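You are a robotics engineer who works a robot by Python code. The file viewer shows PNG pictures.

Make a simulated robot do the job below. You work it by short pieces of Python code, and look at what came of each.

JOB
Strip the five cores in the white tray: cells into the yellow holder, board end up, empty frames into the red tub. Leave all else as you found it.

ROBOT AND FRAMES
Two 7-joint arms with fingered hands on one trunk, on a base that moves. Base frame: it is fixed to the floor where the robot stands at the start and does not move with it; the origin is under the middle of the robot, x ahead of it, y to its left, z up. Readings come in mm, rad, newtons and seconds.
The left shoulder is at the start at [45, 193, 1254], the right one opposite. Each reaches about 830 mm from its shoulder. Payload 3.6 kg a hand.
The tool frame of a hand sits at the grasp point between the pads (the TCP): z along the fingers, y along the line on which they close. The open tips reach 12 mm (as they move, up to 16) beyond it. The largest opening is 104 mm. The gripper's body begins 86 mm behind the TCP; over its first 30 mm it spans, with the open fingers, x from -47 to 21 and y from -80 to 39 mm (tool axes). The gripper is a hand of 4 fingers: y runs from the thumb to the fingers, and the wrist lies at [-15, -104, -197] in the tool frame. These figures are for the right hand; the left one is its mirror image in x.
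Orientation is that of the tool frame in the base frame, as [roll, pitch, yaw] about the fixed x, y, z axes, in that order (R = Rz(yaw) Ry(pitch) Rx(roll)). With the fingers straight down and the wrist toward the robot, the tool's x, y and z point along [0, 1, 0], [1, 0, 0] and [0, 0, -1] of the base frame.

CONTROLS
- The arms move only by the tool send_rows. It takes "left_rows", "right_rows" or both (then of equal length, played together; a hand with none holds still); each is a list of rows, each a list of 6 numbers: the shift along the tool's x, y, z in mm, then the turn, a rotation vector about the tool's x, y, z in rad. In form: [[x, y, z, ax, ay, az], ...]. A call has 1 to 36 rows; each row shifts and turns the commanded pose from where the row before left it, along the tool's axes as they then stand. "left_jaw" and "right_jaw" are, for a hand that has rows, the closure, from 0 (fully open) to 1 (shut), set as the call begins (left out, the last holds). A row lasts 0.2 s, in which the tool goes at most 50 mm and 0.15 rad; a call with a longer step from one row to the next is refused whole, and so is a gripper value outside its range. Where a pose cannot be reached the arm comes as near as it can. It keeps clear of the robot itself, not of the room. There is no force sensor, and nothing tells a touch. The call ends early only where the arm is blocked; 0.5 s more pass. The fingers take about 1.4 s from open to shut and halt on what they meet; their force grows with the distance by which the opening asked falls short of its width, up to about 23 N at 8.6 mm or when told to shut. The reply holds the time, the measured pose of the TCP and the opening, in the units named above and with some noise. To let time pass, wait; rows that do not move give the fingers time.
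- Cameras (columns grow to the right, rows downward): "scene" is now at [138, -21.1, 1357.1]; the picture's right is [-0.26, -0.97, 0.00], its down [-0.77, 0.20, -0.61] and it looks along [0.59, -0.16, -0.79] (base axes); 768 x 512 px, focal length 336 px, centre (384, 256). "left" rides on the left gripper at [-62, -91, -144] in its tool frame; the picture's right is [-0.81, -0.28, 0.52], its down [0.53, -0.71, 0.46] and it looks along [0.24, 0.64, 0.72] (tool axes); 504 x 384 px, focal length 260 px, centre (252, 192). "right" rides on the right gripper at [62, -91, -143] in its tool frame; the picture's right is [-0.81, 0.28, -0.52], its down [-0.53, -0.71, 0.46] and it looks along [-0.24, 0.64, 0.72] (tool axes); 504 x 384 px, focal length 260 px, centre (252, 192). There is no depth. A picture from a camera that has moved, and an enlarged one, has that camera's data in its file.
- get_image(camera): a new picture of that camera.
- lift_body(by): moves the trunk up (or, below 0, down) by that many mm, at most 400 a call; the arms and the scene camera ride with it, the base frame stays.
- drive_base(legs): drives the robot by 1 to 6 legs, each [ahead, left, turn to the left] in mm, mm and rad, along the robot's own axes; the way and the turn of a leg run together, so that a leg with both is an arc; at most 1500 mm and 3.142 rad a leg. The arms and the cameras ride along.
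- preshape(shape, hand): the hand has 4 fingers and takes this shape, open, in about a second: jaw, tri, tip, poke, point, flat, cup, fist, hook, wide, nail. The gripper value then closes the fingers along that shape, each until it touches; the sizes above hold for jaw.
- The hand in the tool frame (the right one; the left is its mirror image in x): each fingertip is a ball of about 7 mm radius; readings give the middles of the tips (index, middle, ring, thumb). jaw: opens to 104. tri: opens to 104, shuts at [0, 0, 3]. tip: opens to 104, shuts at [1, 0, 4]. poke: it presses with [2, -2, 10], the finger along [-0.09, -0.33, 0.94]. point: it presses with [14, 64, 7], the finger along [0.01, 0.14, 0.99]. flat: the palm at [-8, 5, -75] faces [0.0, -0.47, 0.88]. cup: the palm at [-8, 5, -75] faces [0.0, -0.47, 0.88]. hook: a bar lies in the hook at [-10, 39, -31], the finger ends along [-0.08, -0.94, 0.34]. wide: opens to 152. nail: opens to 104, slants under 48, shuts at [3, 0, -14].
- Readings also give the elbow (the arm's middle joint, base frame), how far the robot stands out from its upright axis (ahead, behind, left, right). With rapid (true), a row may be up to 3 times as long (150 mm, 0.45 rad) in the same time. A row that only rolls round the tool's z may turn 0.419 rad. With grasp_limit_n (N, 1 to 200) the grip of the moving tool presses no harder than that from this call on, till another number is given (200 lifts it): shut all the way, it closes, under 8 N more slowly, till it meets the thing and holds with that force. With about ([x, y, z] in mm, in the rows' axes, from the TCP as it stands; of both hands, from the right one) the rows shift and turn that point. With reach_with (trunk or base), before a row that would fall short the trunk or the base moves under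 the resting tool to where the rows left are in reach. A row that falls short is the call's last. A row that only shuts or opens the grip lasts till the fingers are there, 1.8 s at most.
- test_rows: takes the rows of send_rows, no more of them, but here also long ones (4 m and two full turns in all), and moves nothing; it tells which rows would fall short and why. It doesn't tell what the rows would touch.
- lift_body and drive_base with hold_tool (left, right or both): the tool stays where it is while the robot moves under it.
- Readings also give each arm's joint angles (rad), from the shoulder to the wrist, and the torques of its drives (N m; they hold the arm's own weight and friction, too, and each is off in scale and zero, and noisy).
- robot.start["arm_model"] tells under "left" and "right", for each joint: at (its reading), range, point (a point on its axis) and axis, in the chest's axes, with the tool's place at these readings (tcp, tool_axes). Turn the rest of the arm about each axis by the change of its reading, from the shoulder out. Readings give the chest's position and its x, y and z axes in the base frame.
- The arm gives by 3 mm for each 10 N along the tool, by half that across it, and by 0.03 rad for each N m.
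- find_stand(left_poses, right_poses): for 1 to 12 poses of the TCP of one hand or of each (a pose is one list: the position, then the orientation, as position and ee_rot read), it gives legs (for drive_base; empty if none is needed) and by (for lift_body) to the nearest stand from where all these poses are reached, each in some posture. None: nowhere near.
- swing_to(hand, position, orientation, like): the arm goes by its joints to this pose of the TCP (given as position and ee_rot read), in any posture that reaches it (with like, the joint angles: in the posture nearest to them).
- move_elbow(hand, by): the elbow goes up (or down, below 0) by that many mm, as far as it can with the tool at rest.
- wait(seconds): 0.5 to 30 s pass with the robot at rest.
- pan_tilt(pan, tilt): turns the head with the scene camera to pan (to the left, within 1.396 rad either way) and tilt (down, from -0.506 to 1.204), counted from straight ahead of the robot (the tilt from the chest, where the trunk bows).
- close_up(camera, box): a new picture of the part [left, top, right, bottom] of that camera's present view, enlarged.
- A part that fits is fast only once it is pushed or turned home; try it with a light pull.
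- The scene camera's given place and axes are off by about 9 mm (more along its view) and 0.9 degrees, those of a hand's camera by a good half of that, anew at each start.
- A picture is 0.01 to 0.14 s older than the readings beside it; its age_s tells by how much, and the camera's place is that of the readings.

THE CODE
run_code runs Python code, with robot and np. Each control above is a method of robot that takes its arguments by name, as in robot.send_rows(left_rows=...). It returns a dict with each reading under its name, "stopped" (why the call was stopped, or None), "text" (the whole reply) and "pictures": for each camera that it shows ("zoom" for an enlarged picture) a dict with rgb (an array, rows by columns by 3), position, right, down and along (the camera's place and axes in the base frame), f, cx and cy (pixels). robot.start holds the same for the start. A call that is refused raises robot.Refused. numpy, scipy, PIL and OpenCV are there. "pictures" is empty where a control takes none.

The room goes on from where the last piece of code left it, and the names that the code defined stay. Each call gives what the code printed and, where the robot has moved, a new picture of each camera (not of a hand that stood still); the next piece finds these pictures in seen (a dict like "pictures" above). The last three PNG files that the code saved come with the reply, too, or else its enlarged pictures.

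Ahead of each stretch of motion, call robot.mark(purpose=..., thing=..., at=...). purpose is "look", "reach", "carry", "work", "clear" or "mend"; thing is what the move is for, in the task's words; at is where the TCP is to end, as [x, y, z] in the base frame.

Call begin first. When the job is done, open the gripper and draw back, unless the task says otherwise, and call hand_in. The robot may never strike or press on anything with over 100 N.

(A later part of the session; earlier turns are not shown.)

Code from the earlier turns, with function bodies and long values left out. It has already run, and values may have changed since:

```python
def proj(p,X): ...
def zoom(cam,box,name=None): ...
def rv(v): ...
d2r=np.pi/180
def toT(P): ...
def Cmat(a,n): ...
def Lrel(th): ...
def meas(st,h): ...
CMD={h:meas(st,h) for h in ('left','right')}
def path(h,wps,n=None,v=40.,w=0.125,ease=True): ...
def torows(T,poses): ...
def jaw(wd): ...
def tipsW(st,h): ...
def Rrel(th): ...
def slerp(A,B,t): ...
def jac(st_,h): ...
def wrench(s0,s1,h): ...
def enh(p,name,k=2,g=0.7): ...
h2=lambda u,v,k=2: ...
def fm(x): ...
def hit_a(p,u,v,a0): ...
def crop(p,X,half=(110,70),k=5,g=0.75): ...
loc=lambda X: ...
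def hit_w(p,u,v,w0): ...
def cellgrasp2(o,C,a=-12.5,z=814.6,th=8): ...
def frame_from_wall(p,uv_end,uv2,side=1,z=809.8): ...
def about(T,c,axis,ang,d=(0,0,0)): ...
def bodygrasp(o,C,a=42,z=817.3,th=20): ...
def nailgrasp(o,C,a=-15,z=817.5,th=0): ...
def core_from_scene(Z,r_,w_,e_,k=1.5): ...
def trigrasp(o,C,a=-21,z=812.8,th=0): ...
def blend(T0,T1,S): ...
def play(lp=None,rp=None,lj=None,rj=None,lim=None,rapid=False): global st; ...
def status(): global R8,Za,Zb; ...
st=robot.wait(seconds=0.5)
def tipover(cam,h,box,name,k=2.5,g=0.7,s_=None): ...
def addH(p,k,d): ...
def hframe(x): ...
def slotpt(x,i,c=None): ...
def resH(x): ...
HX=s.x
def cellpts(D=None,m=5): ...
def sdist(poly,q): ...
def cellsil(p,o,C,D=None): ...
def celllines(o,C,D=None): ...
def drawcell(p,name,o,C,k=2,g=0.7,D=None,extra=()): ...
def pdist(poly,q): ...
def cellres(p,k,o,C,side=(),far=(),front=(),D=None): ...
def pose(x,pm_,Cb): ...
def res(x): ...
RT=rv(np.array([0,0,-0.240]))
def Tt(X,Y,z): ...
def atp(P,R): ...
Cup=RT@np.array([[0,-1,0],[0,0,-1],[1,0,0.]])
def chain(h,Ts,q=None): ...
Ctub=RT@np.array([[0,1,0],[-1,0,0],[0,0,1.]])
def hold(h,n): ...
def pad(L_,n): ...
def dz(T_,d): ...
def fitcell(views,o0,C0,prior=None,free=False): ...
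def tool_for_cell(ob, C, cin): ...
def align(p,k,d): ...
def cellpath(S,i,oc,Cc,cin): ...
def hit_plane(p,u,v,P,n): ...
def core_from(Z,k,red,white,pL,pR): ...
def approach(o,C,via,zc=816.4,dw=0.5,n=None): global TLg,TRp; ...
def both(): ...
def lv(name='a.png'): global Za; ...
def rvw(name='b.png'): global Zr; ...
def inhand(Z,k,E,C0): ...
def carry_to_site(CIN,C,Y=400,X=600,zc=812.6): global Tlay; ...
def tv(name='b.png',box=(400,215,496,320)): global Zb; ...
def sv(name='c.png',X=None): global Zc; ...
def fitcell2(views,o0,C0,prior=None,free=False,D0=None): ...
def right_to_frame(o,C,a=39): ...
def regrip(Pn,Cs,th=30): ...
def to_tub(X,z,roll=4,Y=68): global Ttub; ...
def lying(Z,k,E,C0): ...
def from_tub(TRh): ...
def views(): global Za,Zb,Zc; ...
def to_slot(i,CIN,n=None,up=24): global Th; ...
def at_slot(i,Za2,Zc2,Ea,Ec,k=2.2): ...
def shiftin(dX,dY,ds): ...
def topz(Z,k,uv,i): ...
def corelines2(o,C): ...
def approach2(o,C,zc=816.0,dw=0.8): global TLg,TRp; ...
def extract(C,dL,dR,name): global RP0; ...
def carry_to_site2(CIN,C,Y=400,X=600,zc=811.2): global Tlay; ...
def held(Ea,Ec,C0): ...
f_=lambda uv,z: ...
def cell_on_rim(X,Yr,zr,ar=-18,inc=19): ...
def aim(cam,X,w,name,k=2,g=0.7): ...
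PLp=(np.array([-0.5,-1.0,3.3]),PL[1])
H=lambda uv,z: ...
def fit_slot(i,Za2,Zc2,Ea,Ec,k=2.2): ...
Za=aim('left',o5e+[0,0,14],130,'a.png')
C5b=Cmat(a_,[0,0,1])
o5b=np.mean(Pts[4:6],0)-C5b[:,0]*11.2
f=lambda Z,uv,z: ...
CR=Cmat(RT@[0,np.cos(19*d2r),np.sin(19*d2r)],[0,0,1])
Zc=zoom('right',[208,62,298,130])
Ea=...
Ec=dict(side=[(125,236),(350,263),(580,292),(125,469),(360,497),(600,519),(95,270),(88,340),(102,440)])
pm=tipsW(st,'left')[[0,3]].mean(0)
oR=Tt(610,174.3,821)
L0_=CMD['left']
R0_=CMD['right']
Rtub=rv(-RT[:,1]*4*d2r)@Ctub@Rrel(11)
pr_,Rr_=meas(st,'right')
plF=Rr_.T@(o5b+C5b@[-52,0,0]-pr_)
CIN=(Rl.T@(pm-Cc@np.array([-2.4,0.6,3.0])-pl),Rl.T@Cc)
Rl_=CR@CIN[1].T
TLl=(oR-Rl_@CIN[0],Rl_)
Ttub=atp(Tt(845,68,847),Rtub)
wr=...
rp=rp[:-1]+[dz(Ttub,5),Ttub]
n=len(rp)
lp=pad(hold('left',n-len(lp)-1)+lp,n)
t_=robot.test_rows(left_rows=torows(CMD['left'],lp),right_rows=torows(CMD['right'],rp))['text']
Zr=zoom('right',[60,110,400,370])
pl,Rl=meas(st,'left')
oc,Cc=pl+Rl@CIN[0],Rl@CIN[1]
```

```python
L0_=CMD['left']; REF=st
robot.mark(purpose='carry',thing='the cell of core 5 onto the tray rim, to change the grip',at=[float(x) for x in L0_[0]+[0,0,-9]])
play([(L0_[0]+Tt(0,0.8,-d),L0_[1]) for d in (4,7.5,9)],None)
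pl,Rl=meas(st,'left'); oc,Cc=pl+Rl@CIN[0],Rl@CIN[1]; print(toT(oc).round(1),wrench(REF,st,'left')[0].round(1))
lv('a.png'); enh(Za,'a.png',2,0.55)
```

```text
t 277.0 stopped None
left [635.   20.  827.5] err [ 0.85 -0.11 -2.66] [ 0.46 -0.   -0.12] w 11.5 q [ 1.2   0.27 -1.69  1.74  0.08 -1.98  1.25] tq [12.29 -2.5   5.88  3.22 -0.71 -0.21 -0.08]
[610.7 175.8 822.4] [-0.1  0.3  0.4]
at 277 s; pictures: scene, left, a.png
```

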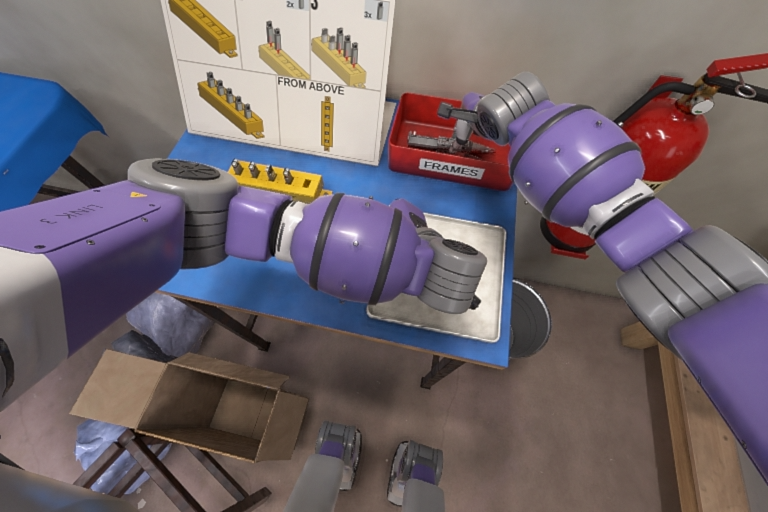

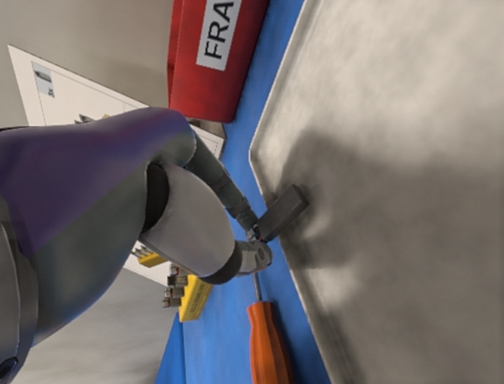

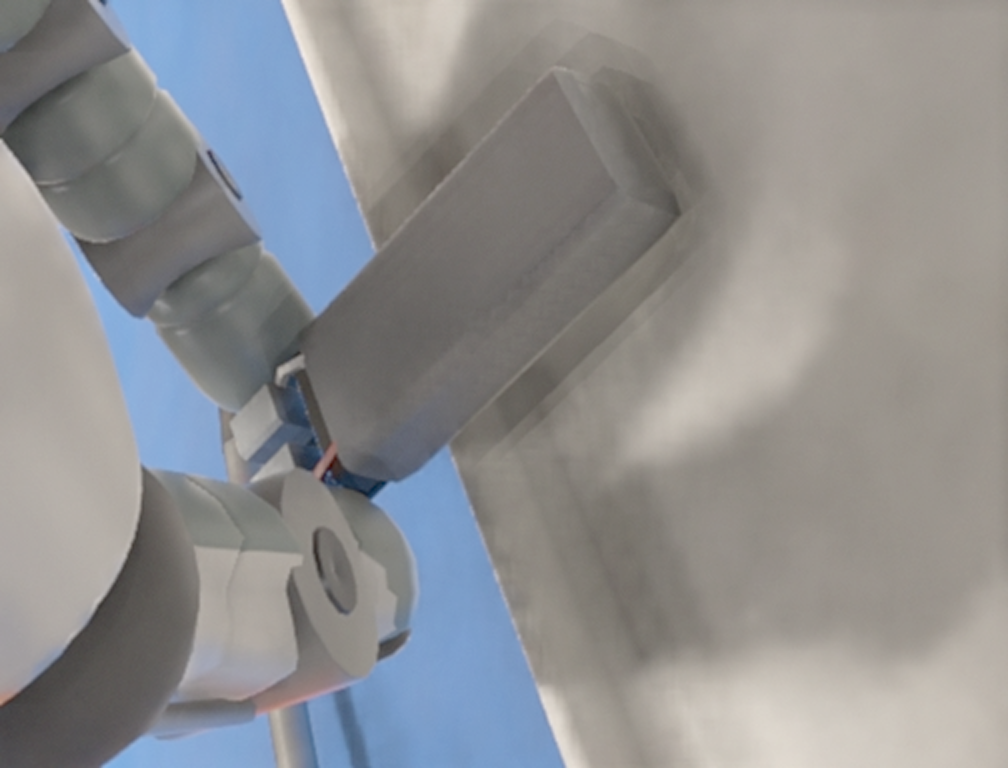

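```python
L0_=CMD['left']
play([dz(L0_,-1.0)],None)
robot.mark(purpose='clear',thing='the frame in the tub and the cell on the rim',at=[float(x) for x in CMD['right'][0]])
play(hold('left',2),hold('right',2),lj=jaw(24),rj=jaw(28))
lv('a.png'); enh(Za,'a.png',2,0.55); Zr=zoom('right',[60,110,400,370]); enh(Zr,'b.png',2,0.7)
```

```text
t 277.4 stopped None
left [634.9  18.5 826.2] err [ 0.75 -1.61 -2.96] [ 0.46 -0.   -0.23] w 11.5 q [ 1.19  0.27 -1.69  1.74  0.08 -1.98  1.25] tq [12.   -2.68  5.94  3.4  -0.54 -0.14 -0.11]
t 279.1 stopped None
left [634.8  18.5 826. ] err [ 0.65 -1.61 -3.16] [ 0.46 -0.   -0.23] w 23.5 q [ 1.19  0.27 -1.69  1.74  0.08 -1.98  1.25] tq [12.75 -2.34  5.97  3.46 -0.63 -0.21 -0.12]
right [ 838.6 -134.8  850.1] err [ 2.01  0.55 -0.03] [-0.01  0.09  0.34] w 26.3 q [ 1.21  0.23 -1.02  1.08  0.44 -0.87  0.87] tq [13.16 -1.13  5.91  3.88 -0.07  0.82  0.02]
at 279 s; pictures: scene, right, left, a.png, b.png
```

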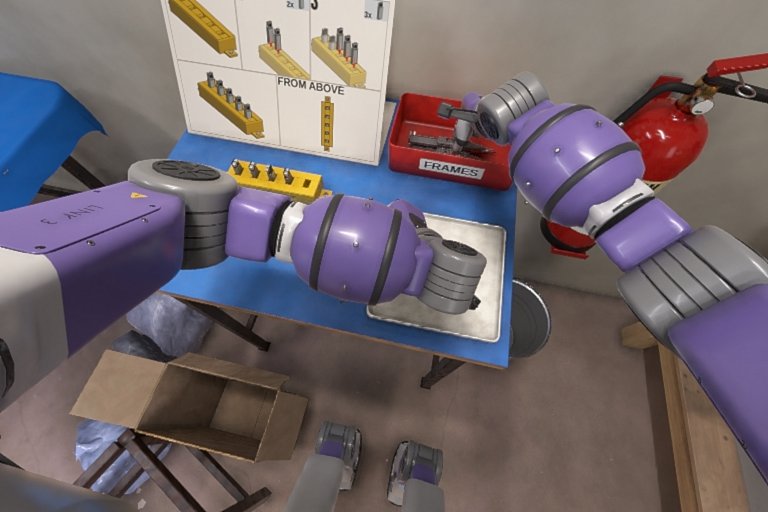

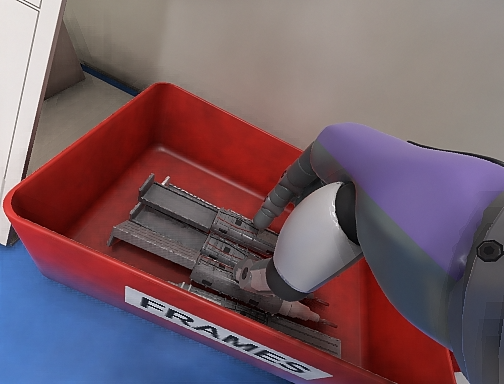

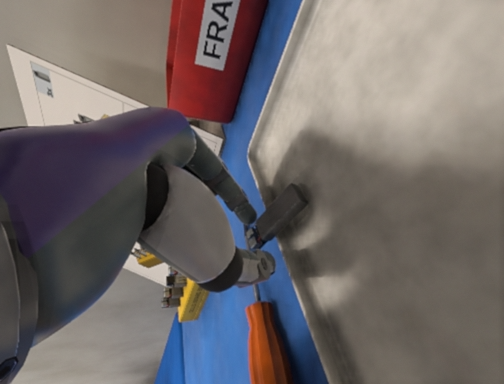

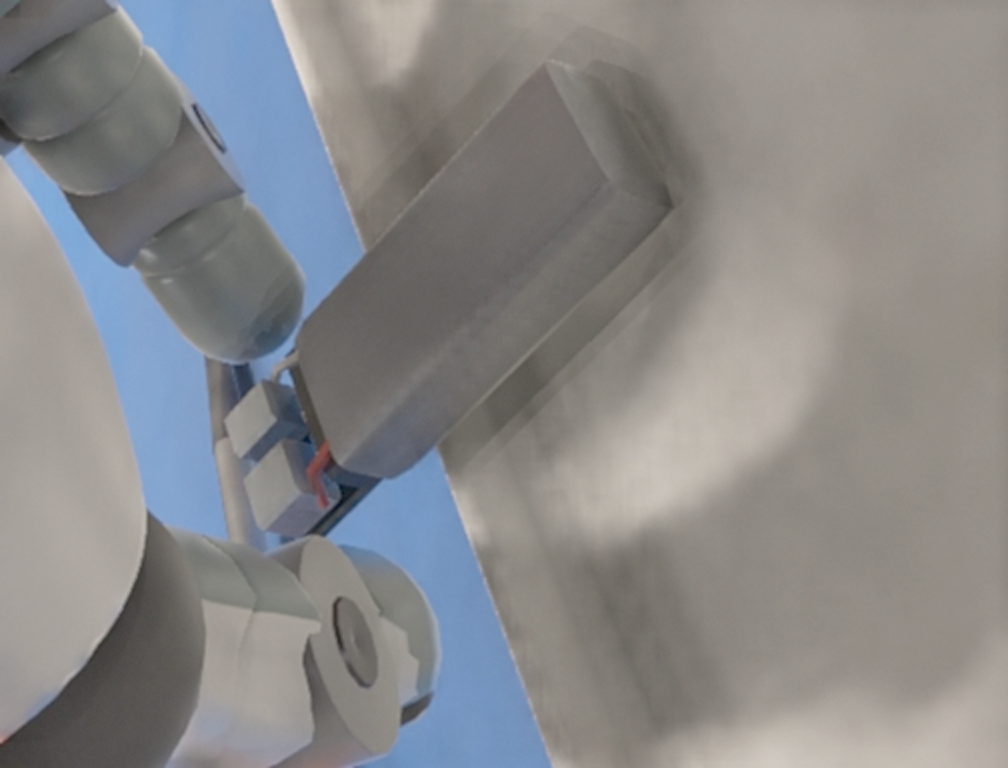

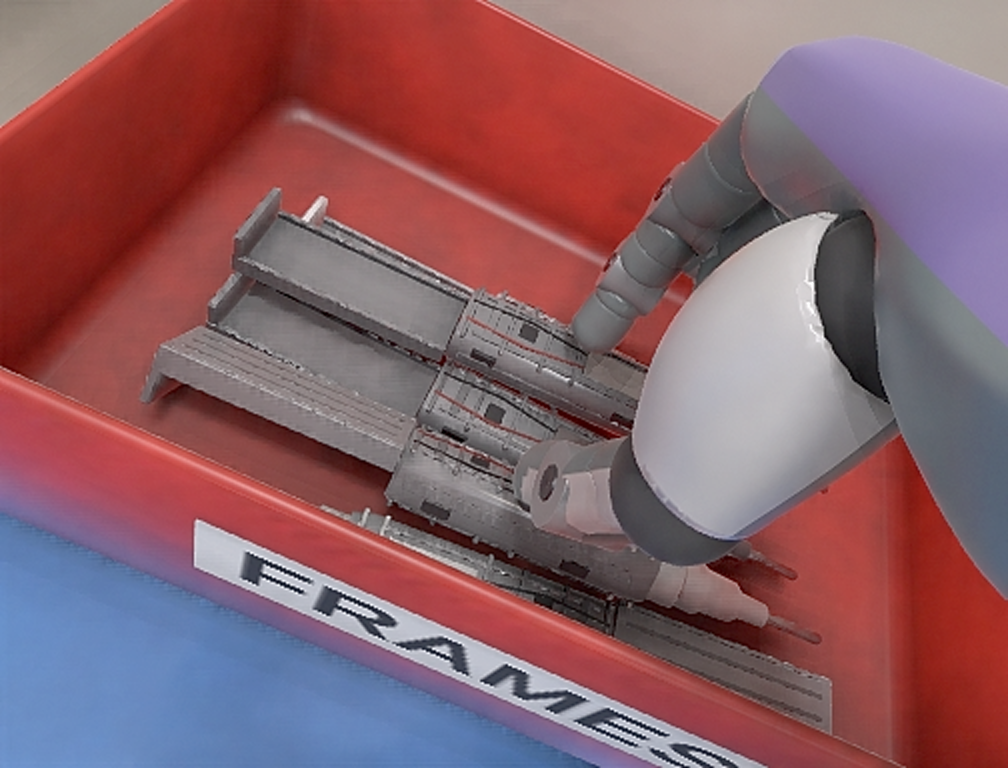

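```python
Ea=dict(side=[(320,306),(430,182),(540,68),(583,72),(625,120),(668,196),(405,473),(540,343),(662,222)],front=[(304,382),(326,440)])
pl,Rl=meas(st,'left'); oc0,Cc0=pl+Rl@CIN[0],Rl@CIN[1]
oc,Cc,D=fitcell2([(Za,2,Ea,.2,.3)],oc0,Cc0,prior=lambda o,C:np.r_[((o+C@[-44,0,-4.1])[2]-802)/1.,C[2,1]/.02,(o-oc0)/2.])
print(toT(oc).round(1),'incline',np.degrees(np.arcsin(Cc[2,0])).round(1),'yaw',np.degrees(np.arctan2(*(RT.T@Cc[:,0])[[1,0]])).round(1),'tips',((tipsW(st,'left')[[0,3]]-oc)@Cc).round(1))
oRim,CRim=oc,Cmat(Cc[:,0],[0,0,1])
Pn=oRim+CRim@[-2.5,0,1.5]; Rre=CRim@Lrel(38); L0_=CMD['left']; P0=L0_[0]+L0_[1]@PLp[0]; off=P0-(pl+Rl@PLp[0]); print('off',off.round(1),toT(P0).round(1),toT(Pn).round(1))
Pt=Pn+off*[0.6,0.6,0.5]; Rt=Rre@PLp[1].T
sp=np.ones(9); sp[0]=0.6; sp[-1]=0.45; S_=np.cumsum(sp)/sp.sum()
lp=[]
for s_ in S_:
    R_=slerp(L0_[1],Rt,s_); P_=P0+(Pt-P0)*s_+[0,0,3*np.sin(np.pi*min(s_,1))**.5 if s_<1-1e-9 else 0]; lp.append((P_-R_@PLp[0],R_))
TRv=atp(Tt(600,-25,900),Cmat(RT[:,0],[0,0,1])@Rrel(10)); R0_=CMD['right']
wr=[(Tt(841,68,902),R0_[1]),(Tt(760,25,925),slerp(R0_[1],TRv[1],0.35)),TRv]
rp=path('right',wr,v=42,w=0.13)[0]; n=len(rp)
p=dict(position=TRv[0]+TRv[1]@[62,-91,-143],right=TRv[1]@[-0.81,0.28,-0.52],down=TRv[1]@[-0.53,-0.71,0.46],along=TRv[1]@[-0.24,0.64,0.72],f=260,cx=252,cy=192); print(proj(p,slotpt(HX,5)).round(0),proj(p,oRim).round(0))
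t_=robot.test_rows(left_rows=torows(CMD['left'],pad(lp,n)),right_rows=torows(CMD['right'],rp))['text']; print(n,t_[:30])
```

```text
shift [ 0.1 -1.9  0.8] rot [0.1 1.2 2.7] dims [np.float64(37.4), np.float64(16.2), np.float64(8.6)] offs [-0.2 -0.1] rms 0.66
[612.8 174.1 821.7] incline 18.3 yaw 92.6 tips [[ -3.1 -18.5   1.9]
 [ -0.9  20.6   1.6]]
off [-0.7  1.6  3.1] [610.2 172.5 826.2] [612.9 171.3 822.3]
[342. 117.] [279. 151.]
15 every row is in reach
left fin
at 279 s; pictures: scene
```

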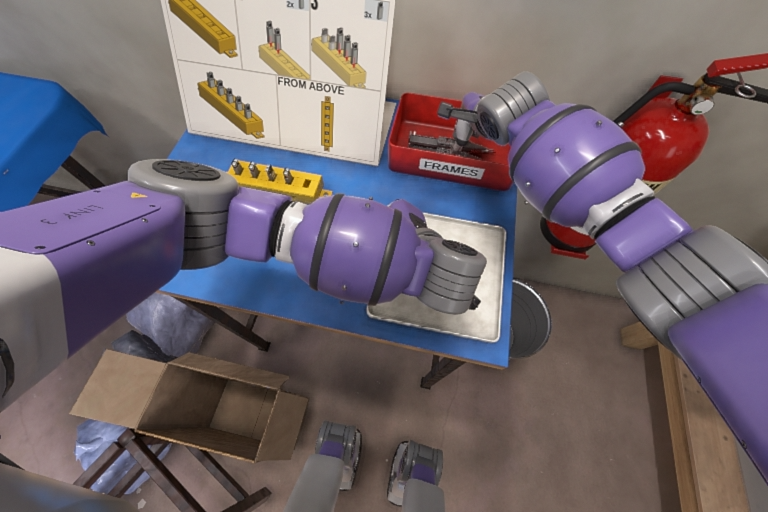

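```python
TRv=atp(Tt(595,-30,868),Cmat(RT[:,0],[0,0,1])@Rrel(10))
wr=[(Tt(841,68,902),R0_[1]),(Tt(760,25,922),slerp(R0_[1],TRv[1],0.35)),(Tt(650,-18,895),slerp(R0_[1],TRv[1],0.85)),TRv]
rp=path('right',wr,v=42,w=0.13)[0]; n=len(rp)
robot.mark(purpose='reach',thing='the cell of core 5, for the upright grip',at=[float(x) for x in lp[-1][0]])
play(pad(lp,n),rp)
print('tips',((tipsW(st,'left')[[0,3]]-oRim)@CRim).round(1))
lv('a.png'); Zc=aim('right',oRim,70,'b.png'); Zb=aim('scene',oRim+Tt(0,-10,0),80,'c.png',1.5)
```

```text
t 282.6 stopped None
left [637.   21.6 825.1] err [ 0.13 -0.78 -1.77] [ 0.29 -0.3  -0.31] w 23.5 q [ 0.98  0.86 -1.41  2.06  0.1  -0.96  1.67] tq [10.6   4.3   6.33  4.3  -0.54  0.29 -0.19]
right [ 573.6 -169.9  872.2] err [2.25 0.81 1.05] [-0.23 -0.09  0.35] w 26.4 q [ 1.11  0.81 -1.06  1.67  1.66 -1.22 -0.92] tq [9.58 4.92 7.9  2.72 0.66 0.15 0.01]
tips [[ -3.6 -19.9   1.3]
 [ -1.8  19.3   0.1]]
at 283 s; pictures: scene, right, left, a.png, b.png, c.png
```

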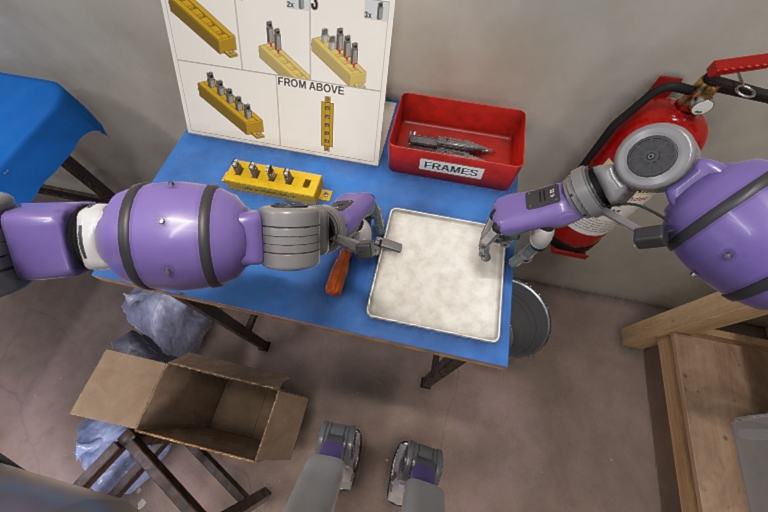

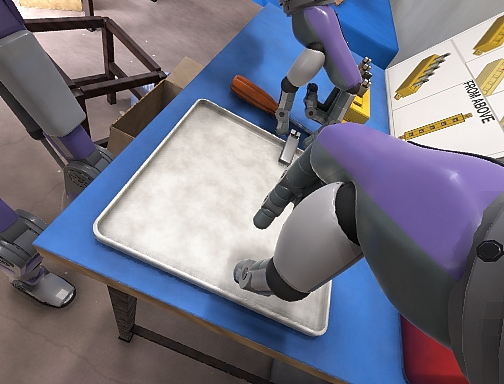

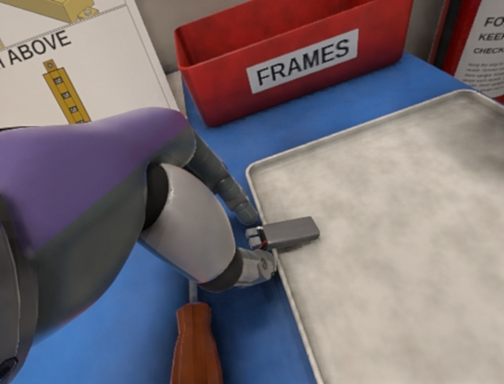

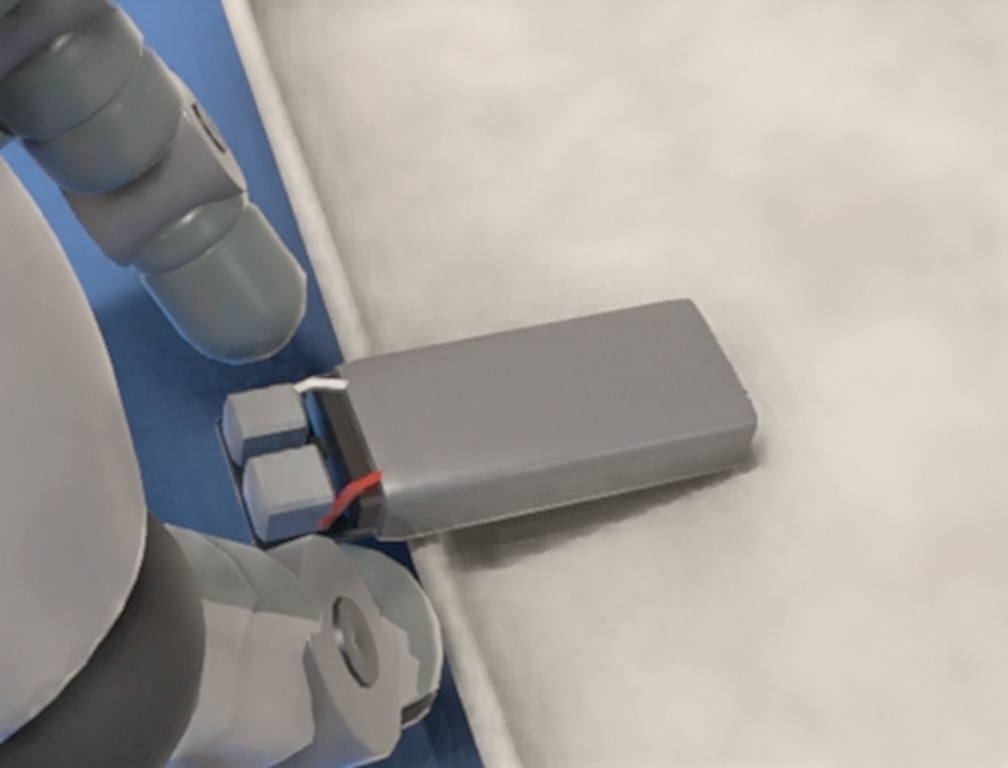

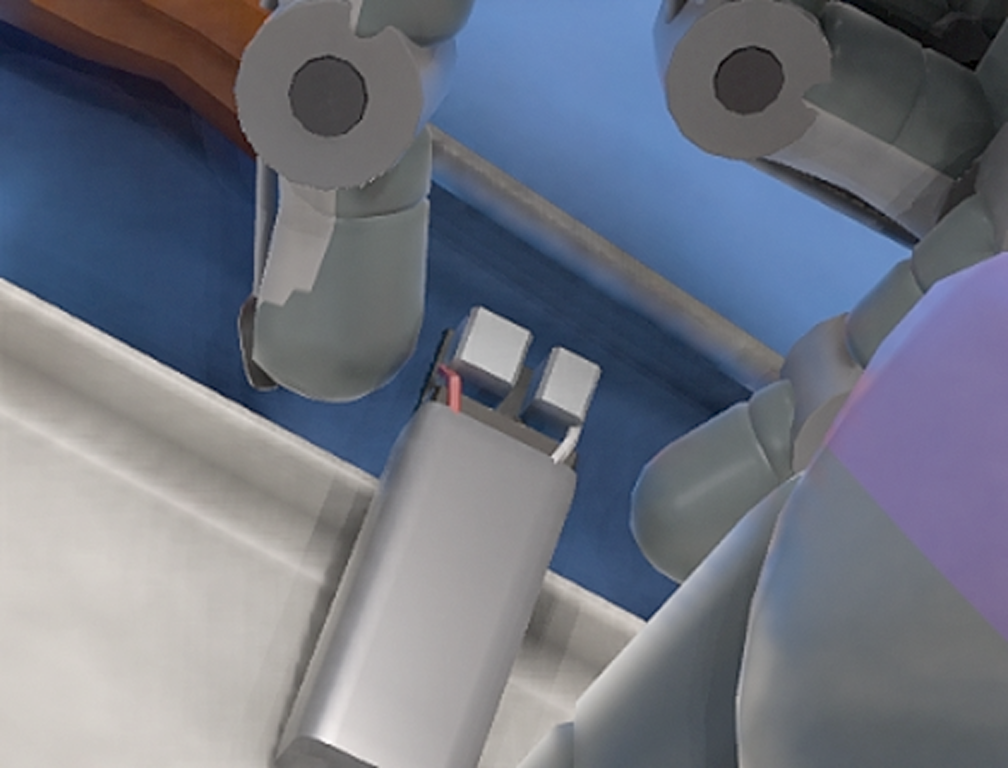

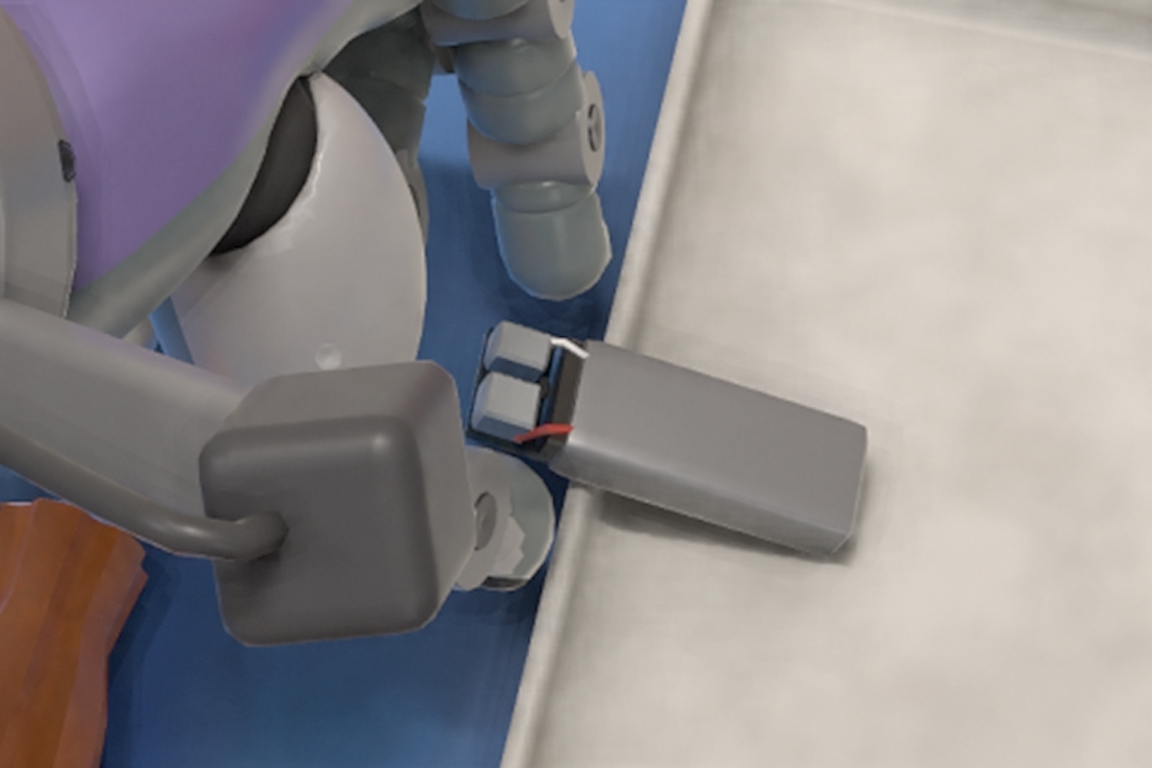

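```python
L1_=(CMD['left'][0]+CRim@np.array([-1.6,0.6,-0.4]),CMD['left'][1]); REF=st
play([L1_]*4,None,lj=1.0,lim=10)
print('L',((tipsW(st,'left')[[0,3]]-oRim)@CRim).round(1),wrench(REF,st,'left')[0].round(1))
lv('a.png'); Zc=aim('right',oRim+Tt(0,-12,-4),80,'b.png')
```

```text
t 283.8 stopped None
left [636.1  19.6 823.1] err [ 0.08 -1.53 -2.89] [ 0.29 -0.3  -0.31] w 13.0 q [ 0.98  0.85 -1.41  2.06  0.1  -0.97  1.67] tq [10.19  4.27  6.41  4.73 -0.5   0.32 -0.22]
L [[ -5.9 -10.9  -0.2]
 [ -4.   14.5   0.4]] [ 1.1 -0.8 -1.2]
at 284 s; pictures: scene, left, a.png, b.png
```

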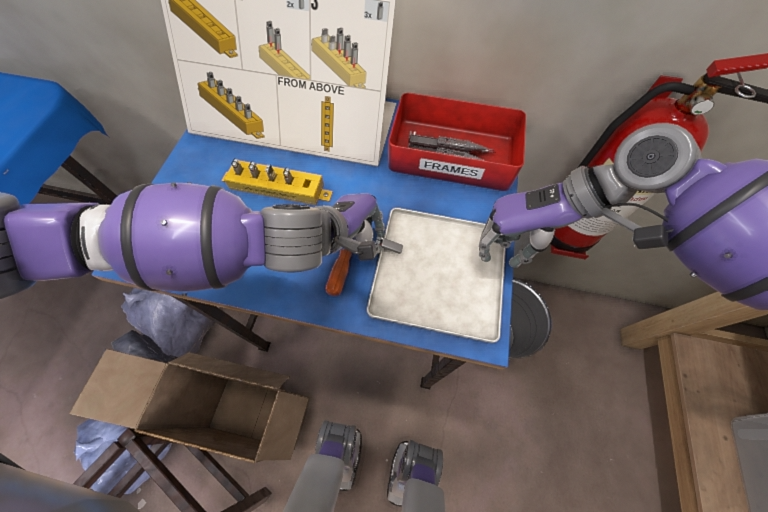

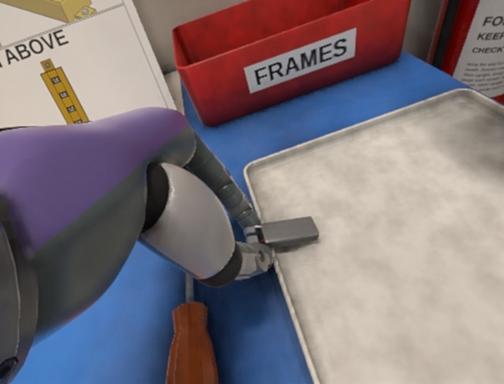

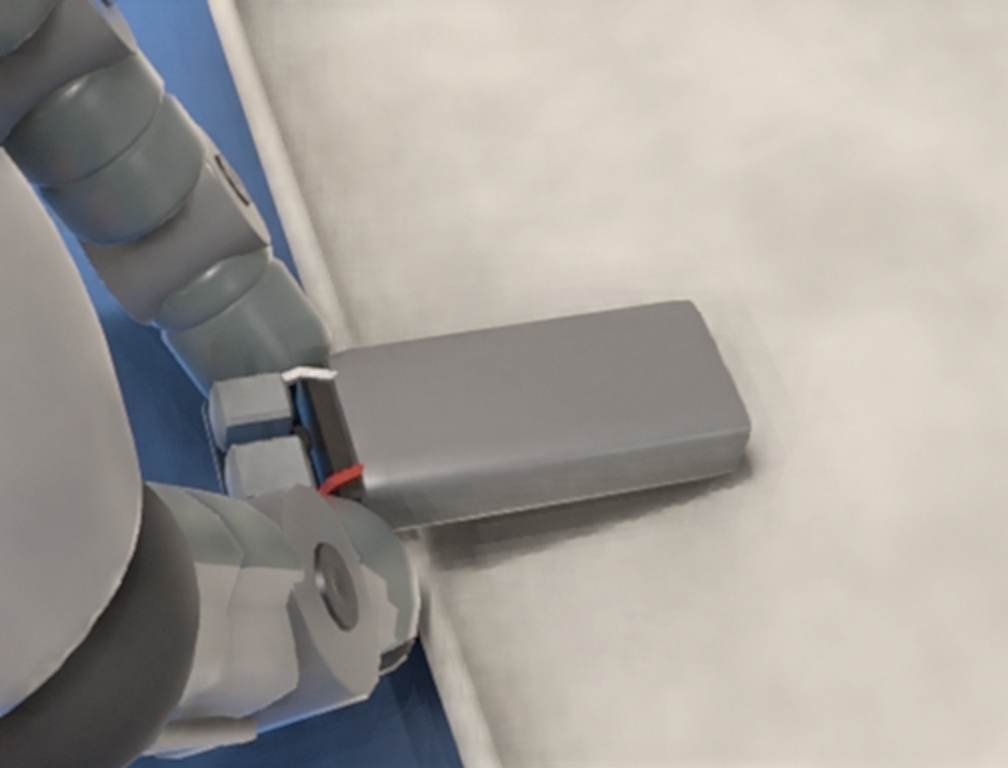

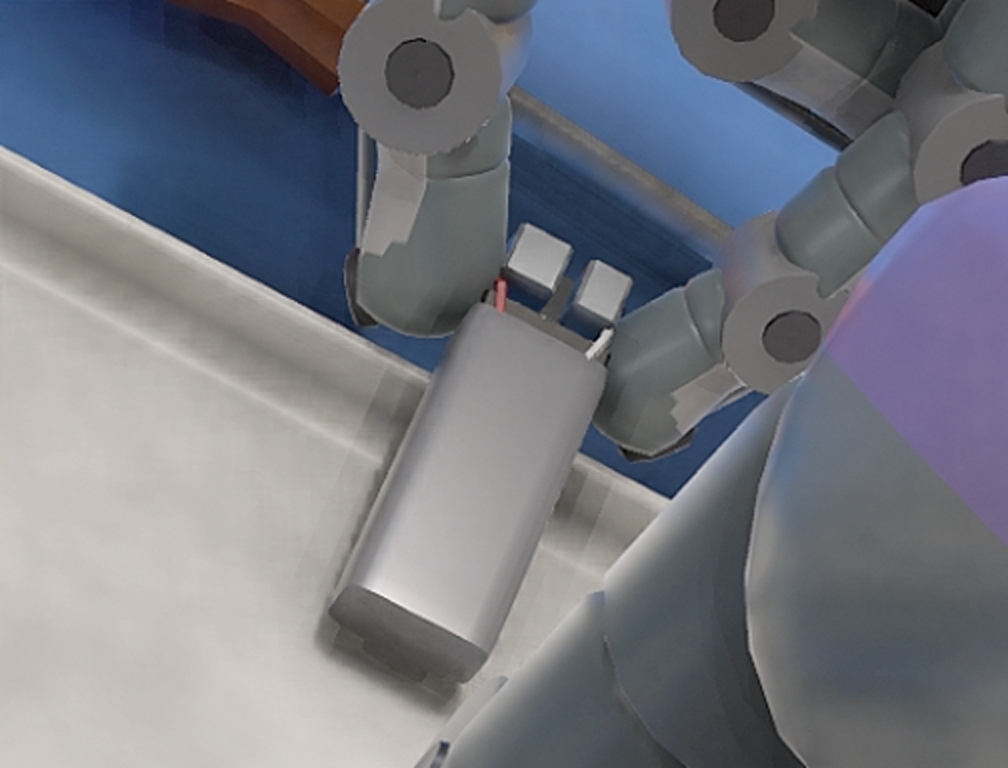

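```python
Ea=dict(side=[(345,351),(500,326),(675,300),(710,338),(747,415),(415,528),(580,499),(728,474)],front=[(337,382),(362,482)])
Ec=dict(side=[(465,315),(405,440),(340,585),(603,385),(550,510),(490,652),(345,625),(400,660),(455,682)],front=[(505,315),(580,352)])
pl,Rl=meas(st,'left'); pm=tipsW(st,'left')[[0,3]].mean(0)
oc,Cc,D=fitcell2([(Za,2,Ea,.2,.3),(Zc,2,Ec,.25,3)],oRim,CRim,prior=lambda o,C:np.r_[C[2,1]/.03,(C[:,1]@(pm-o))/1.,(C[:,2]@(pm-o)-1.1)/.8])
print(toT(oc).round(1),'incline',np.degrees(np.arcsin(Cc[2,0])).round(1),'pinch',(Cc.T@(pm-oc)).round(1))
CIN=(Rl.T@(oc-pl),Rl.T@Cc); print(CIN)
Th=tool_for_cell(slotpt(HX,5)+Tt(0.7,3.2,7),Cup,CIN); L0_=CMD['left']
wl=[(L0_[0]+Tt(0,8,26),slerp(L0_[1],Th[1],0.04)),(Tt(640,235,886),slerp(L0_[1],Th[1],0.4)),(Th[0]+Tt(-9,-18,12),slerp(L0_[1],Th[1],0.9)),Th]
lp,rows=path('left',wl,v=30,w=0.12); lp=[(L0_[0]+Tt(0,1,4),L0_[1])]+lp
t_=robot.test_rows(left_rows=torows(CMD['left'],lp))['text']; print(len(lp),t_[:30])
for T_ in lp:
    o_=T_[0]+T_[1]@CIN[0]; C_=T_[1]@CIN[1]; print(toT(T_[0]).round(0),'bot',toT(o_-44.4*C_[:,0]).round(0),'Lcam',toT(T_[0]+T_[1]@[-62,-91,-144]).round(0))
```

```text
shift [-1.7  0.5  0.3] rot [-3.5  1.8 -3.4] dims [np.float64(37.4), np.float64(16.2), np.float64(8.6)] offs [-0.  -0.2  0.8 -0.5] rms 0.72
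[612.3 172.4 821.5] incline 16.5 pinch [-3.3  1.1 -0.2]
(array([ 2.04, -0.71,  0.98]), array([[ 0.81,  0.07, -0.58],
       [ 0.06, -1.  , -0.03],
       [-0.58, -0.02, -0.81]]))
14 every row is in reach
left fin
[613. 173. 830.] bot [611. 132. 816.] Lcam [518. 159. 984.]
[612. 176. 842.] bot [611. 136. 827.] Lcam [518. 158. 995.]
[613. 185. 859.] bot [612. 146. 840.] Lcam [ 519.  155. 1010.]
[619. 199. 870.] bot [618. 162. 848.] Lcam [ 525.  150. 1017.]
[627. 213. 879.] bot [626. 179. 852.] Lcam [ 533.  148. 1019.]
[636. 229. 884.] bot [635. 198. 854.] Lcam [ 542.  146. 1016.]
[644. 243. 887.] bot [643. 216. 853.] Lcam [ 551.  145. 1009.]
[653. 256. 890.] bot [652. 234. 853.] Lcam [561. 145. 999.]
[662. 270. 891.] bot [662. 252. 852.] Lcam [571. 146. 987.]
[672. 284. 893.] bot [672. 270. 852.] Lcam [581. 149. 974.]
[682. 298. 894.] bot [681. 289. 851.] Lcam [592. 154. 958.]
[691. 313. 894.] bot [690. 309. 851.] Lcam [601. 162. 942.]
[697. 325. 887.] bot [696. 325. 844.] Lcam [608. 171. 921.]
[700. 331. 882.] bot [699. 333. 839.] Lcam [611. 175. 910.]
at 284 s; pictures: scene
```

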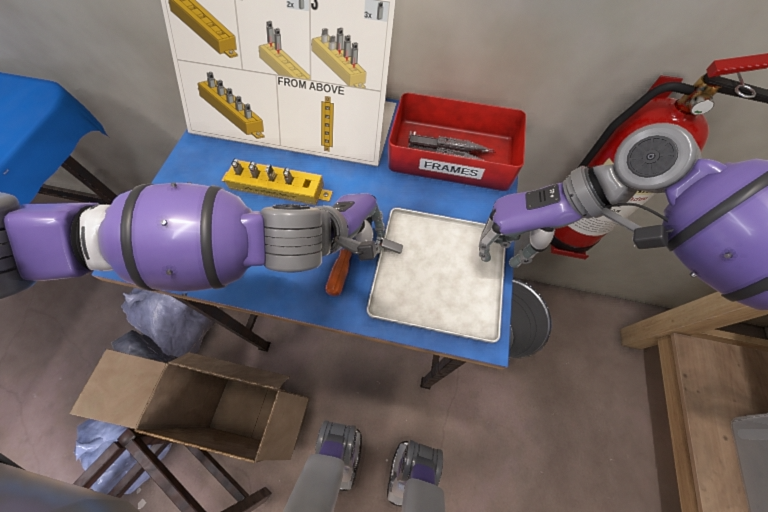

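```python
Rprev=np.array([[0.79,0.01,-0.61],[0.02,-1,0.02],[-0.61,-0.03,-0.79]]); U_,_,V_=np.linalg.svd(Rprev); Rprev=U_@V_
CIN=(np.array([2.0,-0.8,1.6]),slerp(CIN[1],Rprev,0.5))
Th=tool_for_cell(slotpt(HX,5)+Tt(0.7,3.0,7),Cup,CIN)
wl=[(L0_[0]+Tt(0,8,26),slerp(L0_[1],Th[1],0.04)),(Tt(640,235,886),slerp(L0_[1],Th[1],0.4)),(Th[0]+Tt(-9,-18,12),slerp(L0_[1],Th[1],0.9)),Th]
lp,rows=path('left',wl,v=30,w=0.12); lp=[(L0_[0]+Tt(0,1,4),L0_[1])]+lp
t_=robot.test_rows(left_rows=torows(CMD['left'],lp))['text']
robot.mark(purpose='carry',thing='the cell of core 5 to slot 5 of the yellow holder',at=[float(x) for x in Th[0]])
if t_.startswith('every'): play(lp,None)
print(st['left_fingertips'])
Za=zoom('left',[235,180,355,272]); Za['cam']='left'; enh(Za,'a.png',2.2,0.6)
Zc=aim('right',slotpt(HX,5)+[0,0,20],84,'b.png',2.2)
```

```text
t 287.0 stopped None
left [759.5 152.1 881.5] err [ 1.12 -1.29 -0.87] [ 0.26 -0.29 -0.26] w 13.0 q [ 1.39  0.56 -1.72  1.71  0.11 -1.84  1.  ] tq [15.44  0.77  6.58  1.29 -0.8  -0.32 -0.17]
[[-0.8, 10.7, 4.3], [8.7, -2.1, -58.9], [24.9, -4.1, -65.7], [-0.1, -14.7, 1.9]]
at 287 s; pictures: scene, left, a.png, b.png
```

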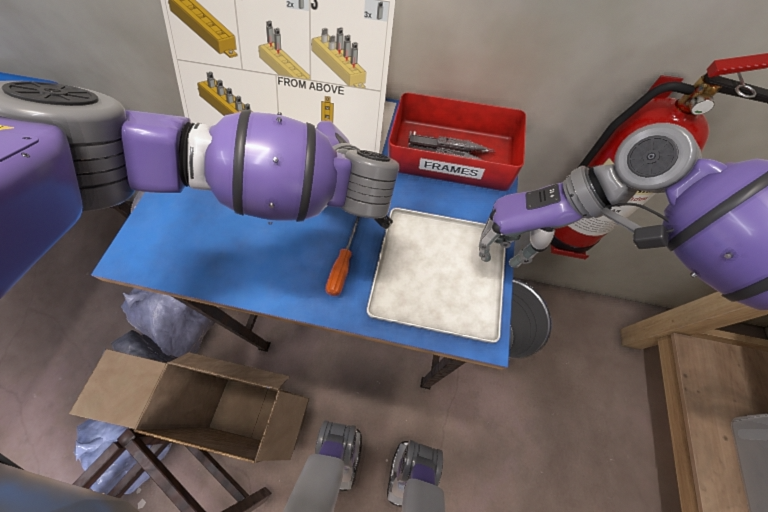

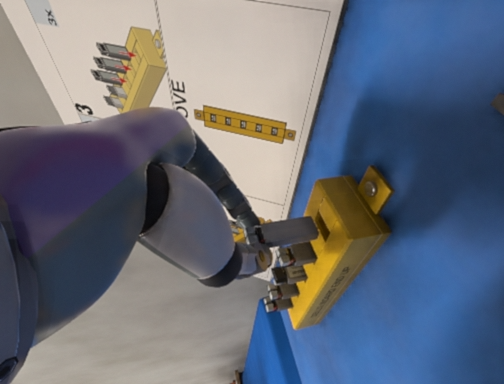

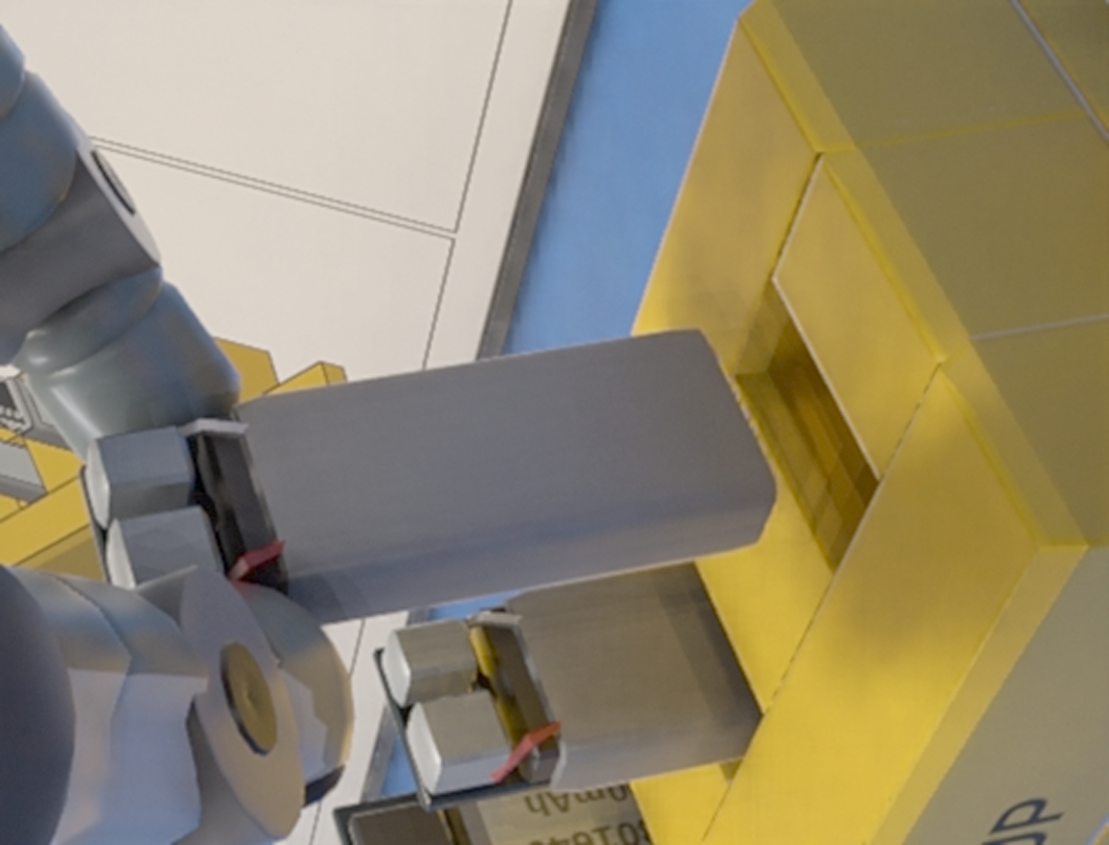

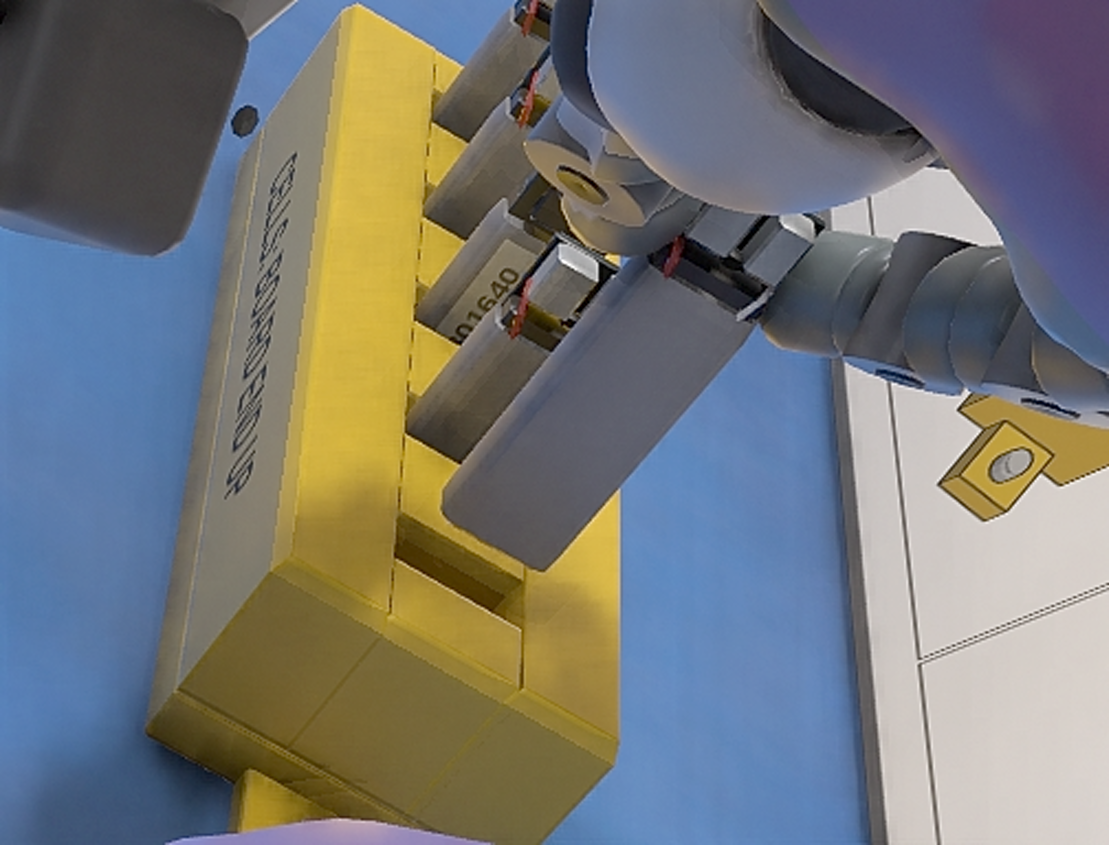

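```python
Za2=align(Za,2.2,{(5,'FR'):(775,279),(5,'FL'):(735,376),(5,'NR'):(879,479),(5,'NL'):(833,569)})
Zc2=align(Zc,2.2,{(5,'NL'):(398,511),(5,'NR'):(394,557),(5,'FL'):(524,583),(5,'FR'):(523,630),(4,'NR'):(405,433)})
Ea=dict(side=[(255,401),(460,364),(680,331),(718,365),(768,462),(335,621),(550,584),(745,548)],front=[(252,447),(277,527)])
Ec=dict(side=[(620,270),(535,374),(450,480),(745,335),(660,437),(555,561),(468,531),(525,564)])
oc,Cc=fit_slot(5,Za2,Zc2,Ea,Ec)
```

```text
left offset mm [ 1.18 -1.15] sd [0.08 0.33]
right offset mm [1.26 1.1 ] sd [0.26 0.19]
shift [-0.2  2.4  2.6] rot [ 0.1 -2.3  1.2] dims [np.float64(37.4), np.float64(16.2), np.float64(8.6)] offs [ 0.  -0.1 -0.  -0.1] rms 0.51
bottom rel slot [0.8 1.5 6. ] rot [ 2.6 -1.5 -0.2]
at 287 s; pictures: a.png, b.png
```

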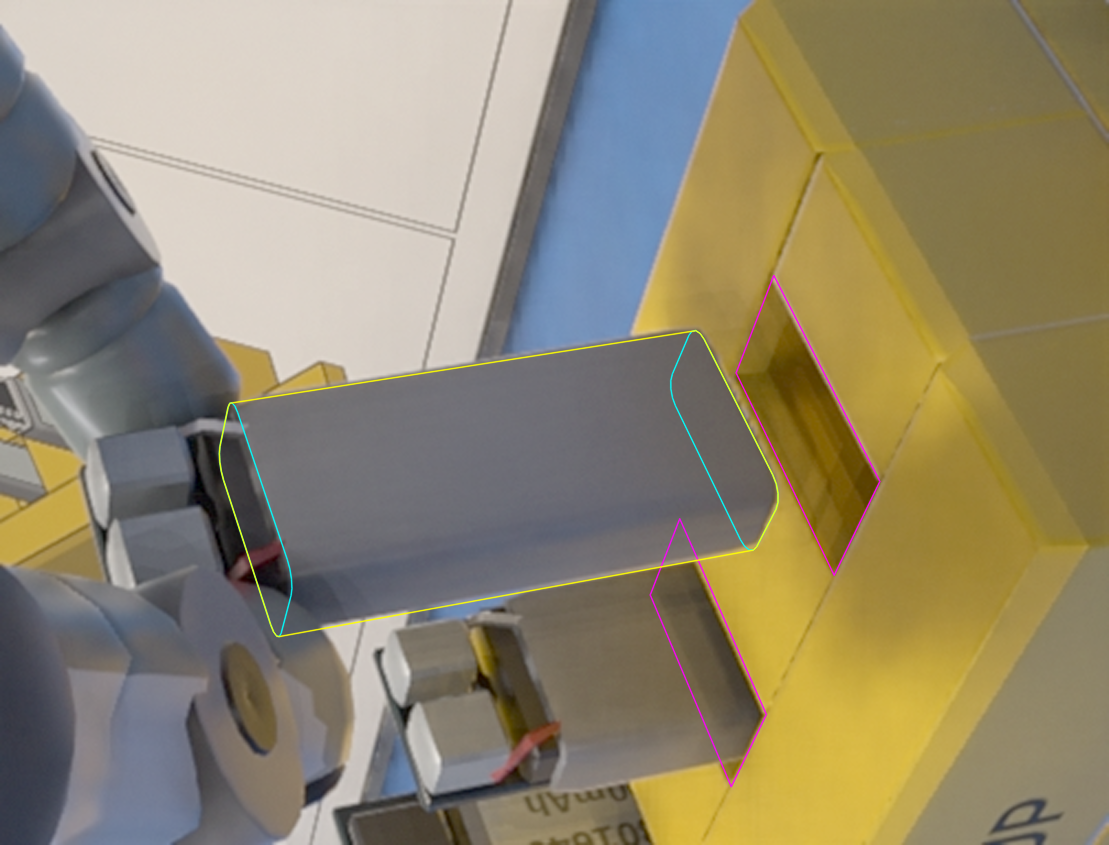

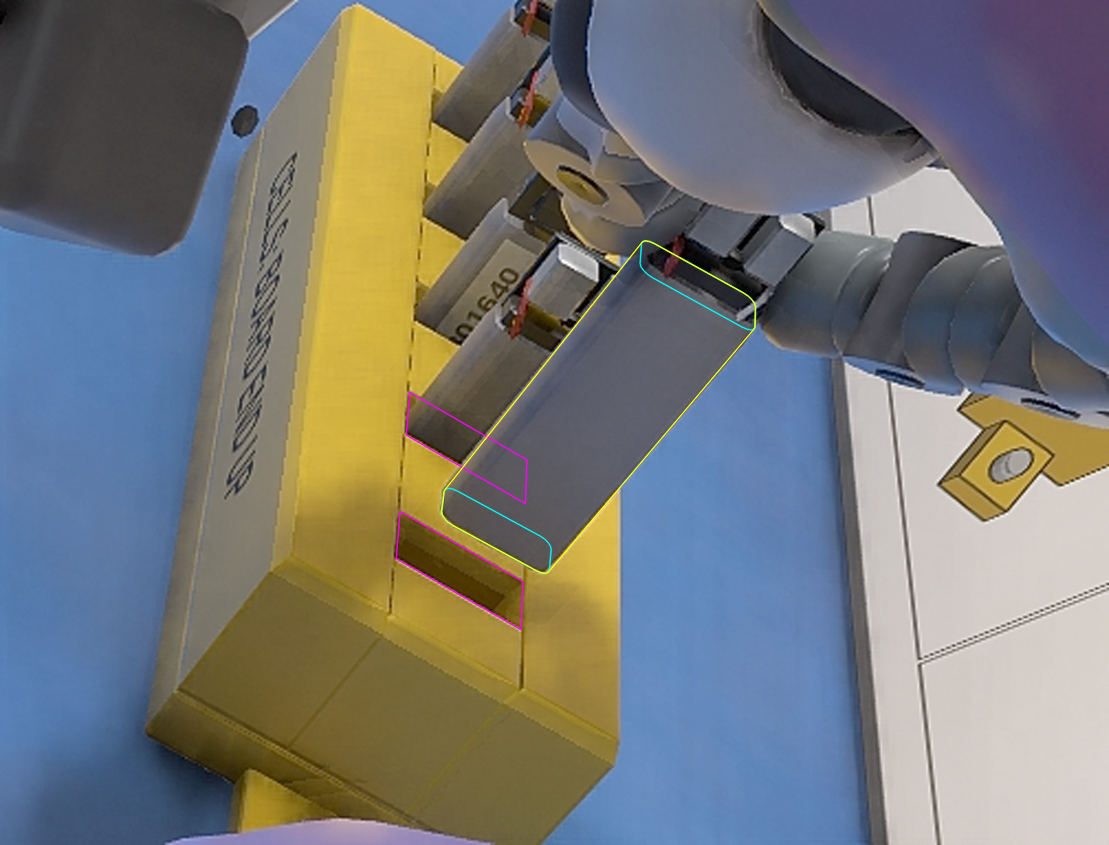

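```python
REF=st
play(shiftin(-0.4,-0.9,[2.5,5.5,8,9.5]),None); print(wrench(REF,st,'left')[0].round(1))
Za=zoom('left',[235,180,355,272]); Za['cam']='left'; enh(Za,'a.png',2.2,0.6)
```

```text
t 287.9 stopped None
left [759.2 150.7 873.3] err [ 1.43 -1.91  0.43] [ 0.21 -0.56 -0.17] w 13.1 q [ 1.38  0.55 -1.72  1.69  0.1  -1.83  1.01] tq [12.01  0.11  5.63  1.54 -0.08  0.27  0.05]
[0.6 0.8 5.3]
at 288 s; pictures: scene, left, a.png
```

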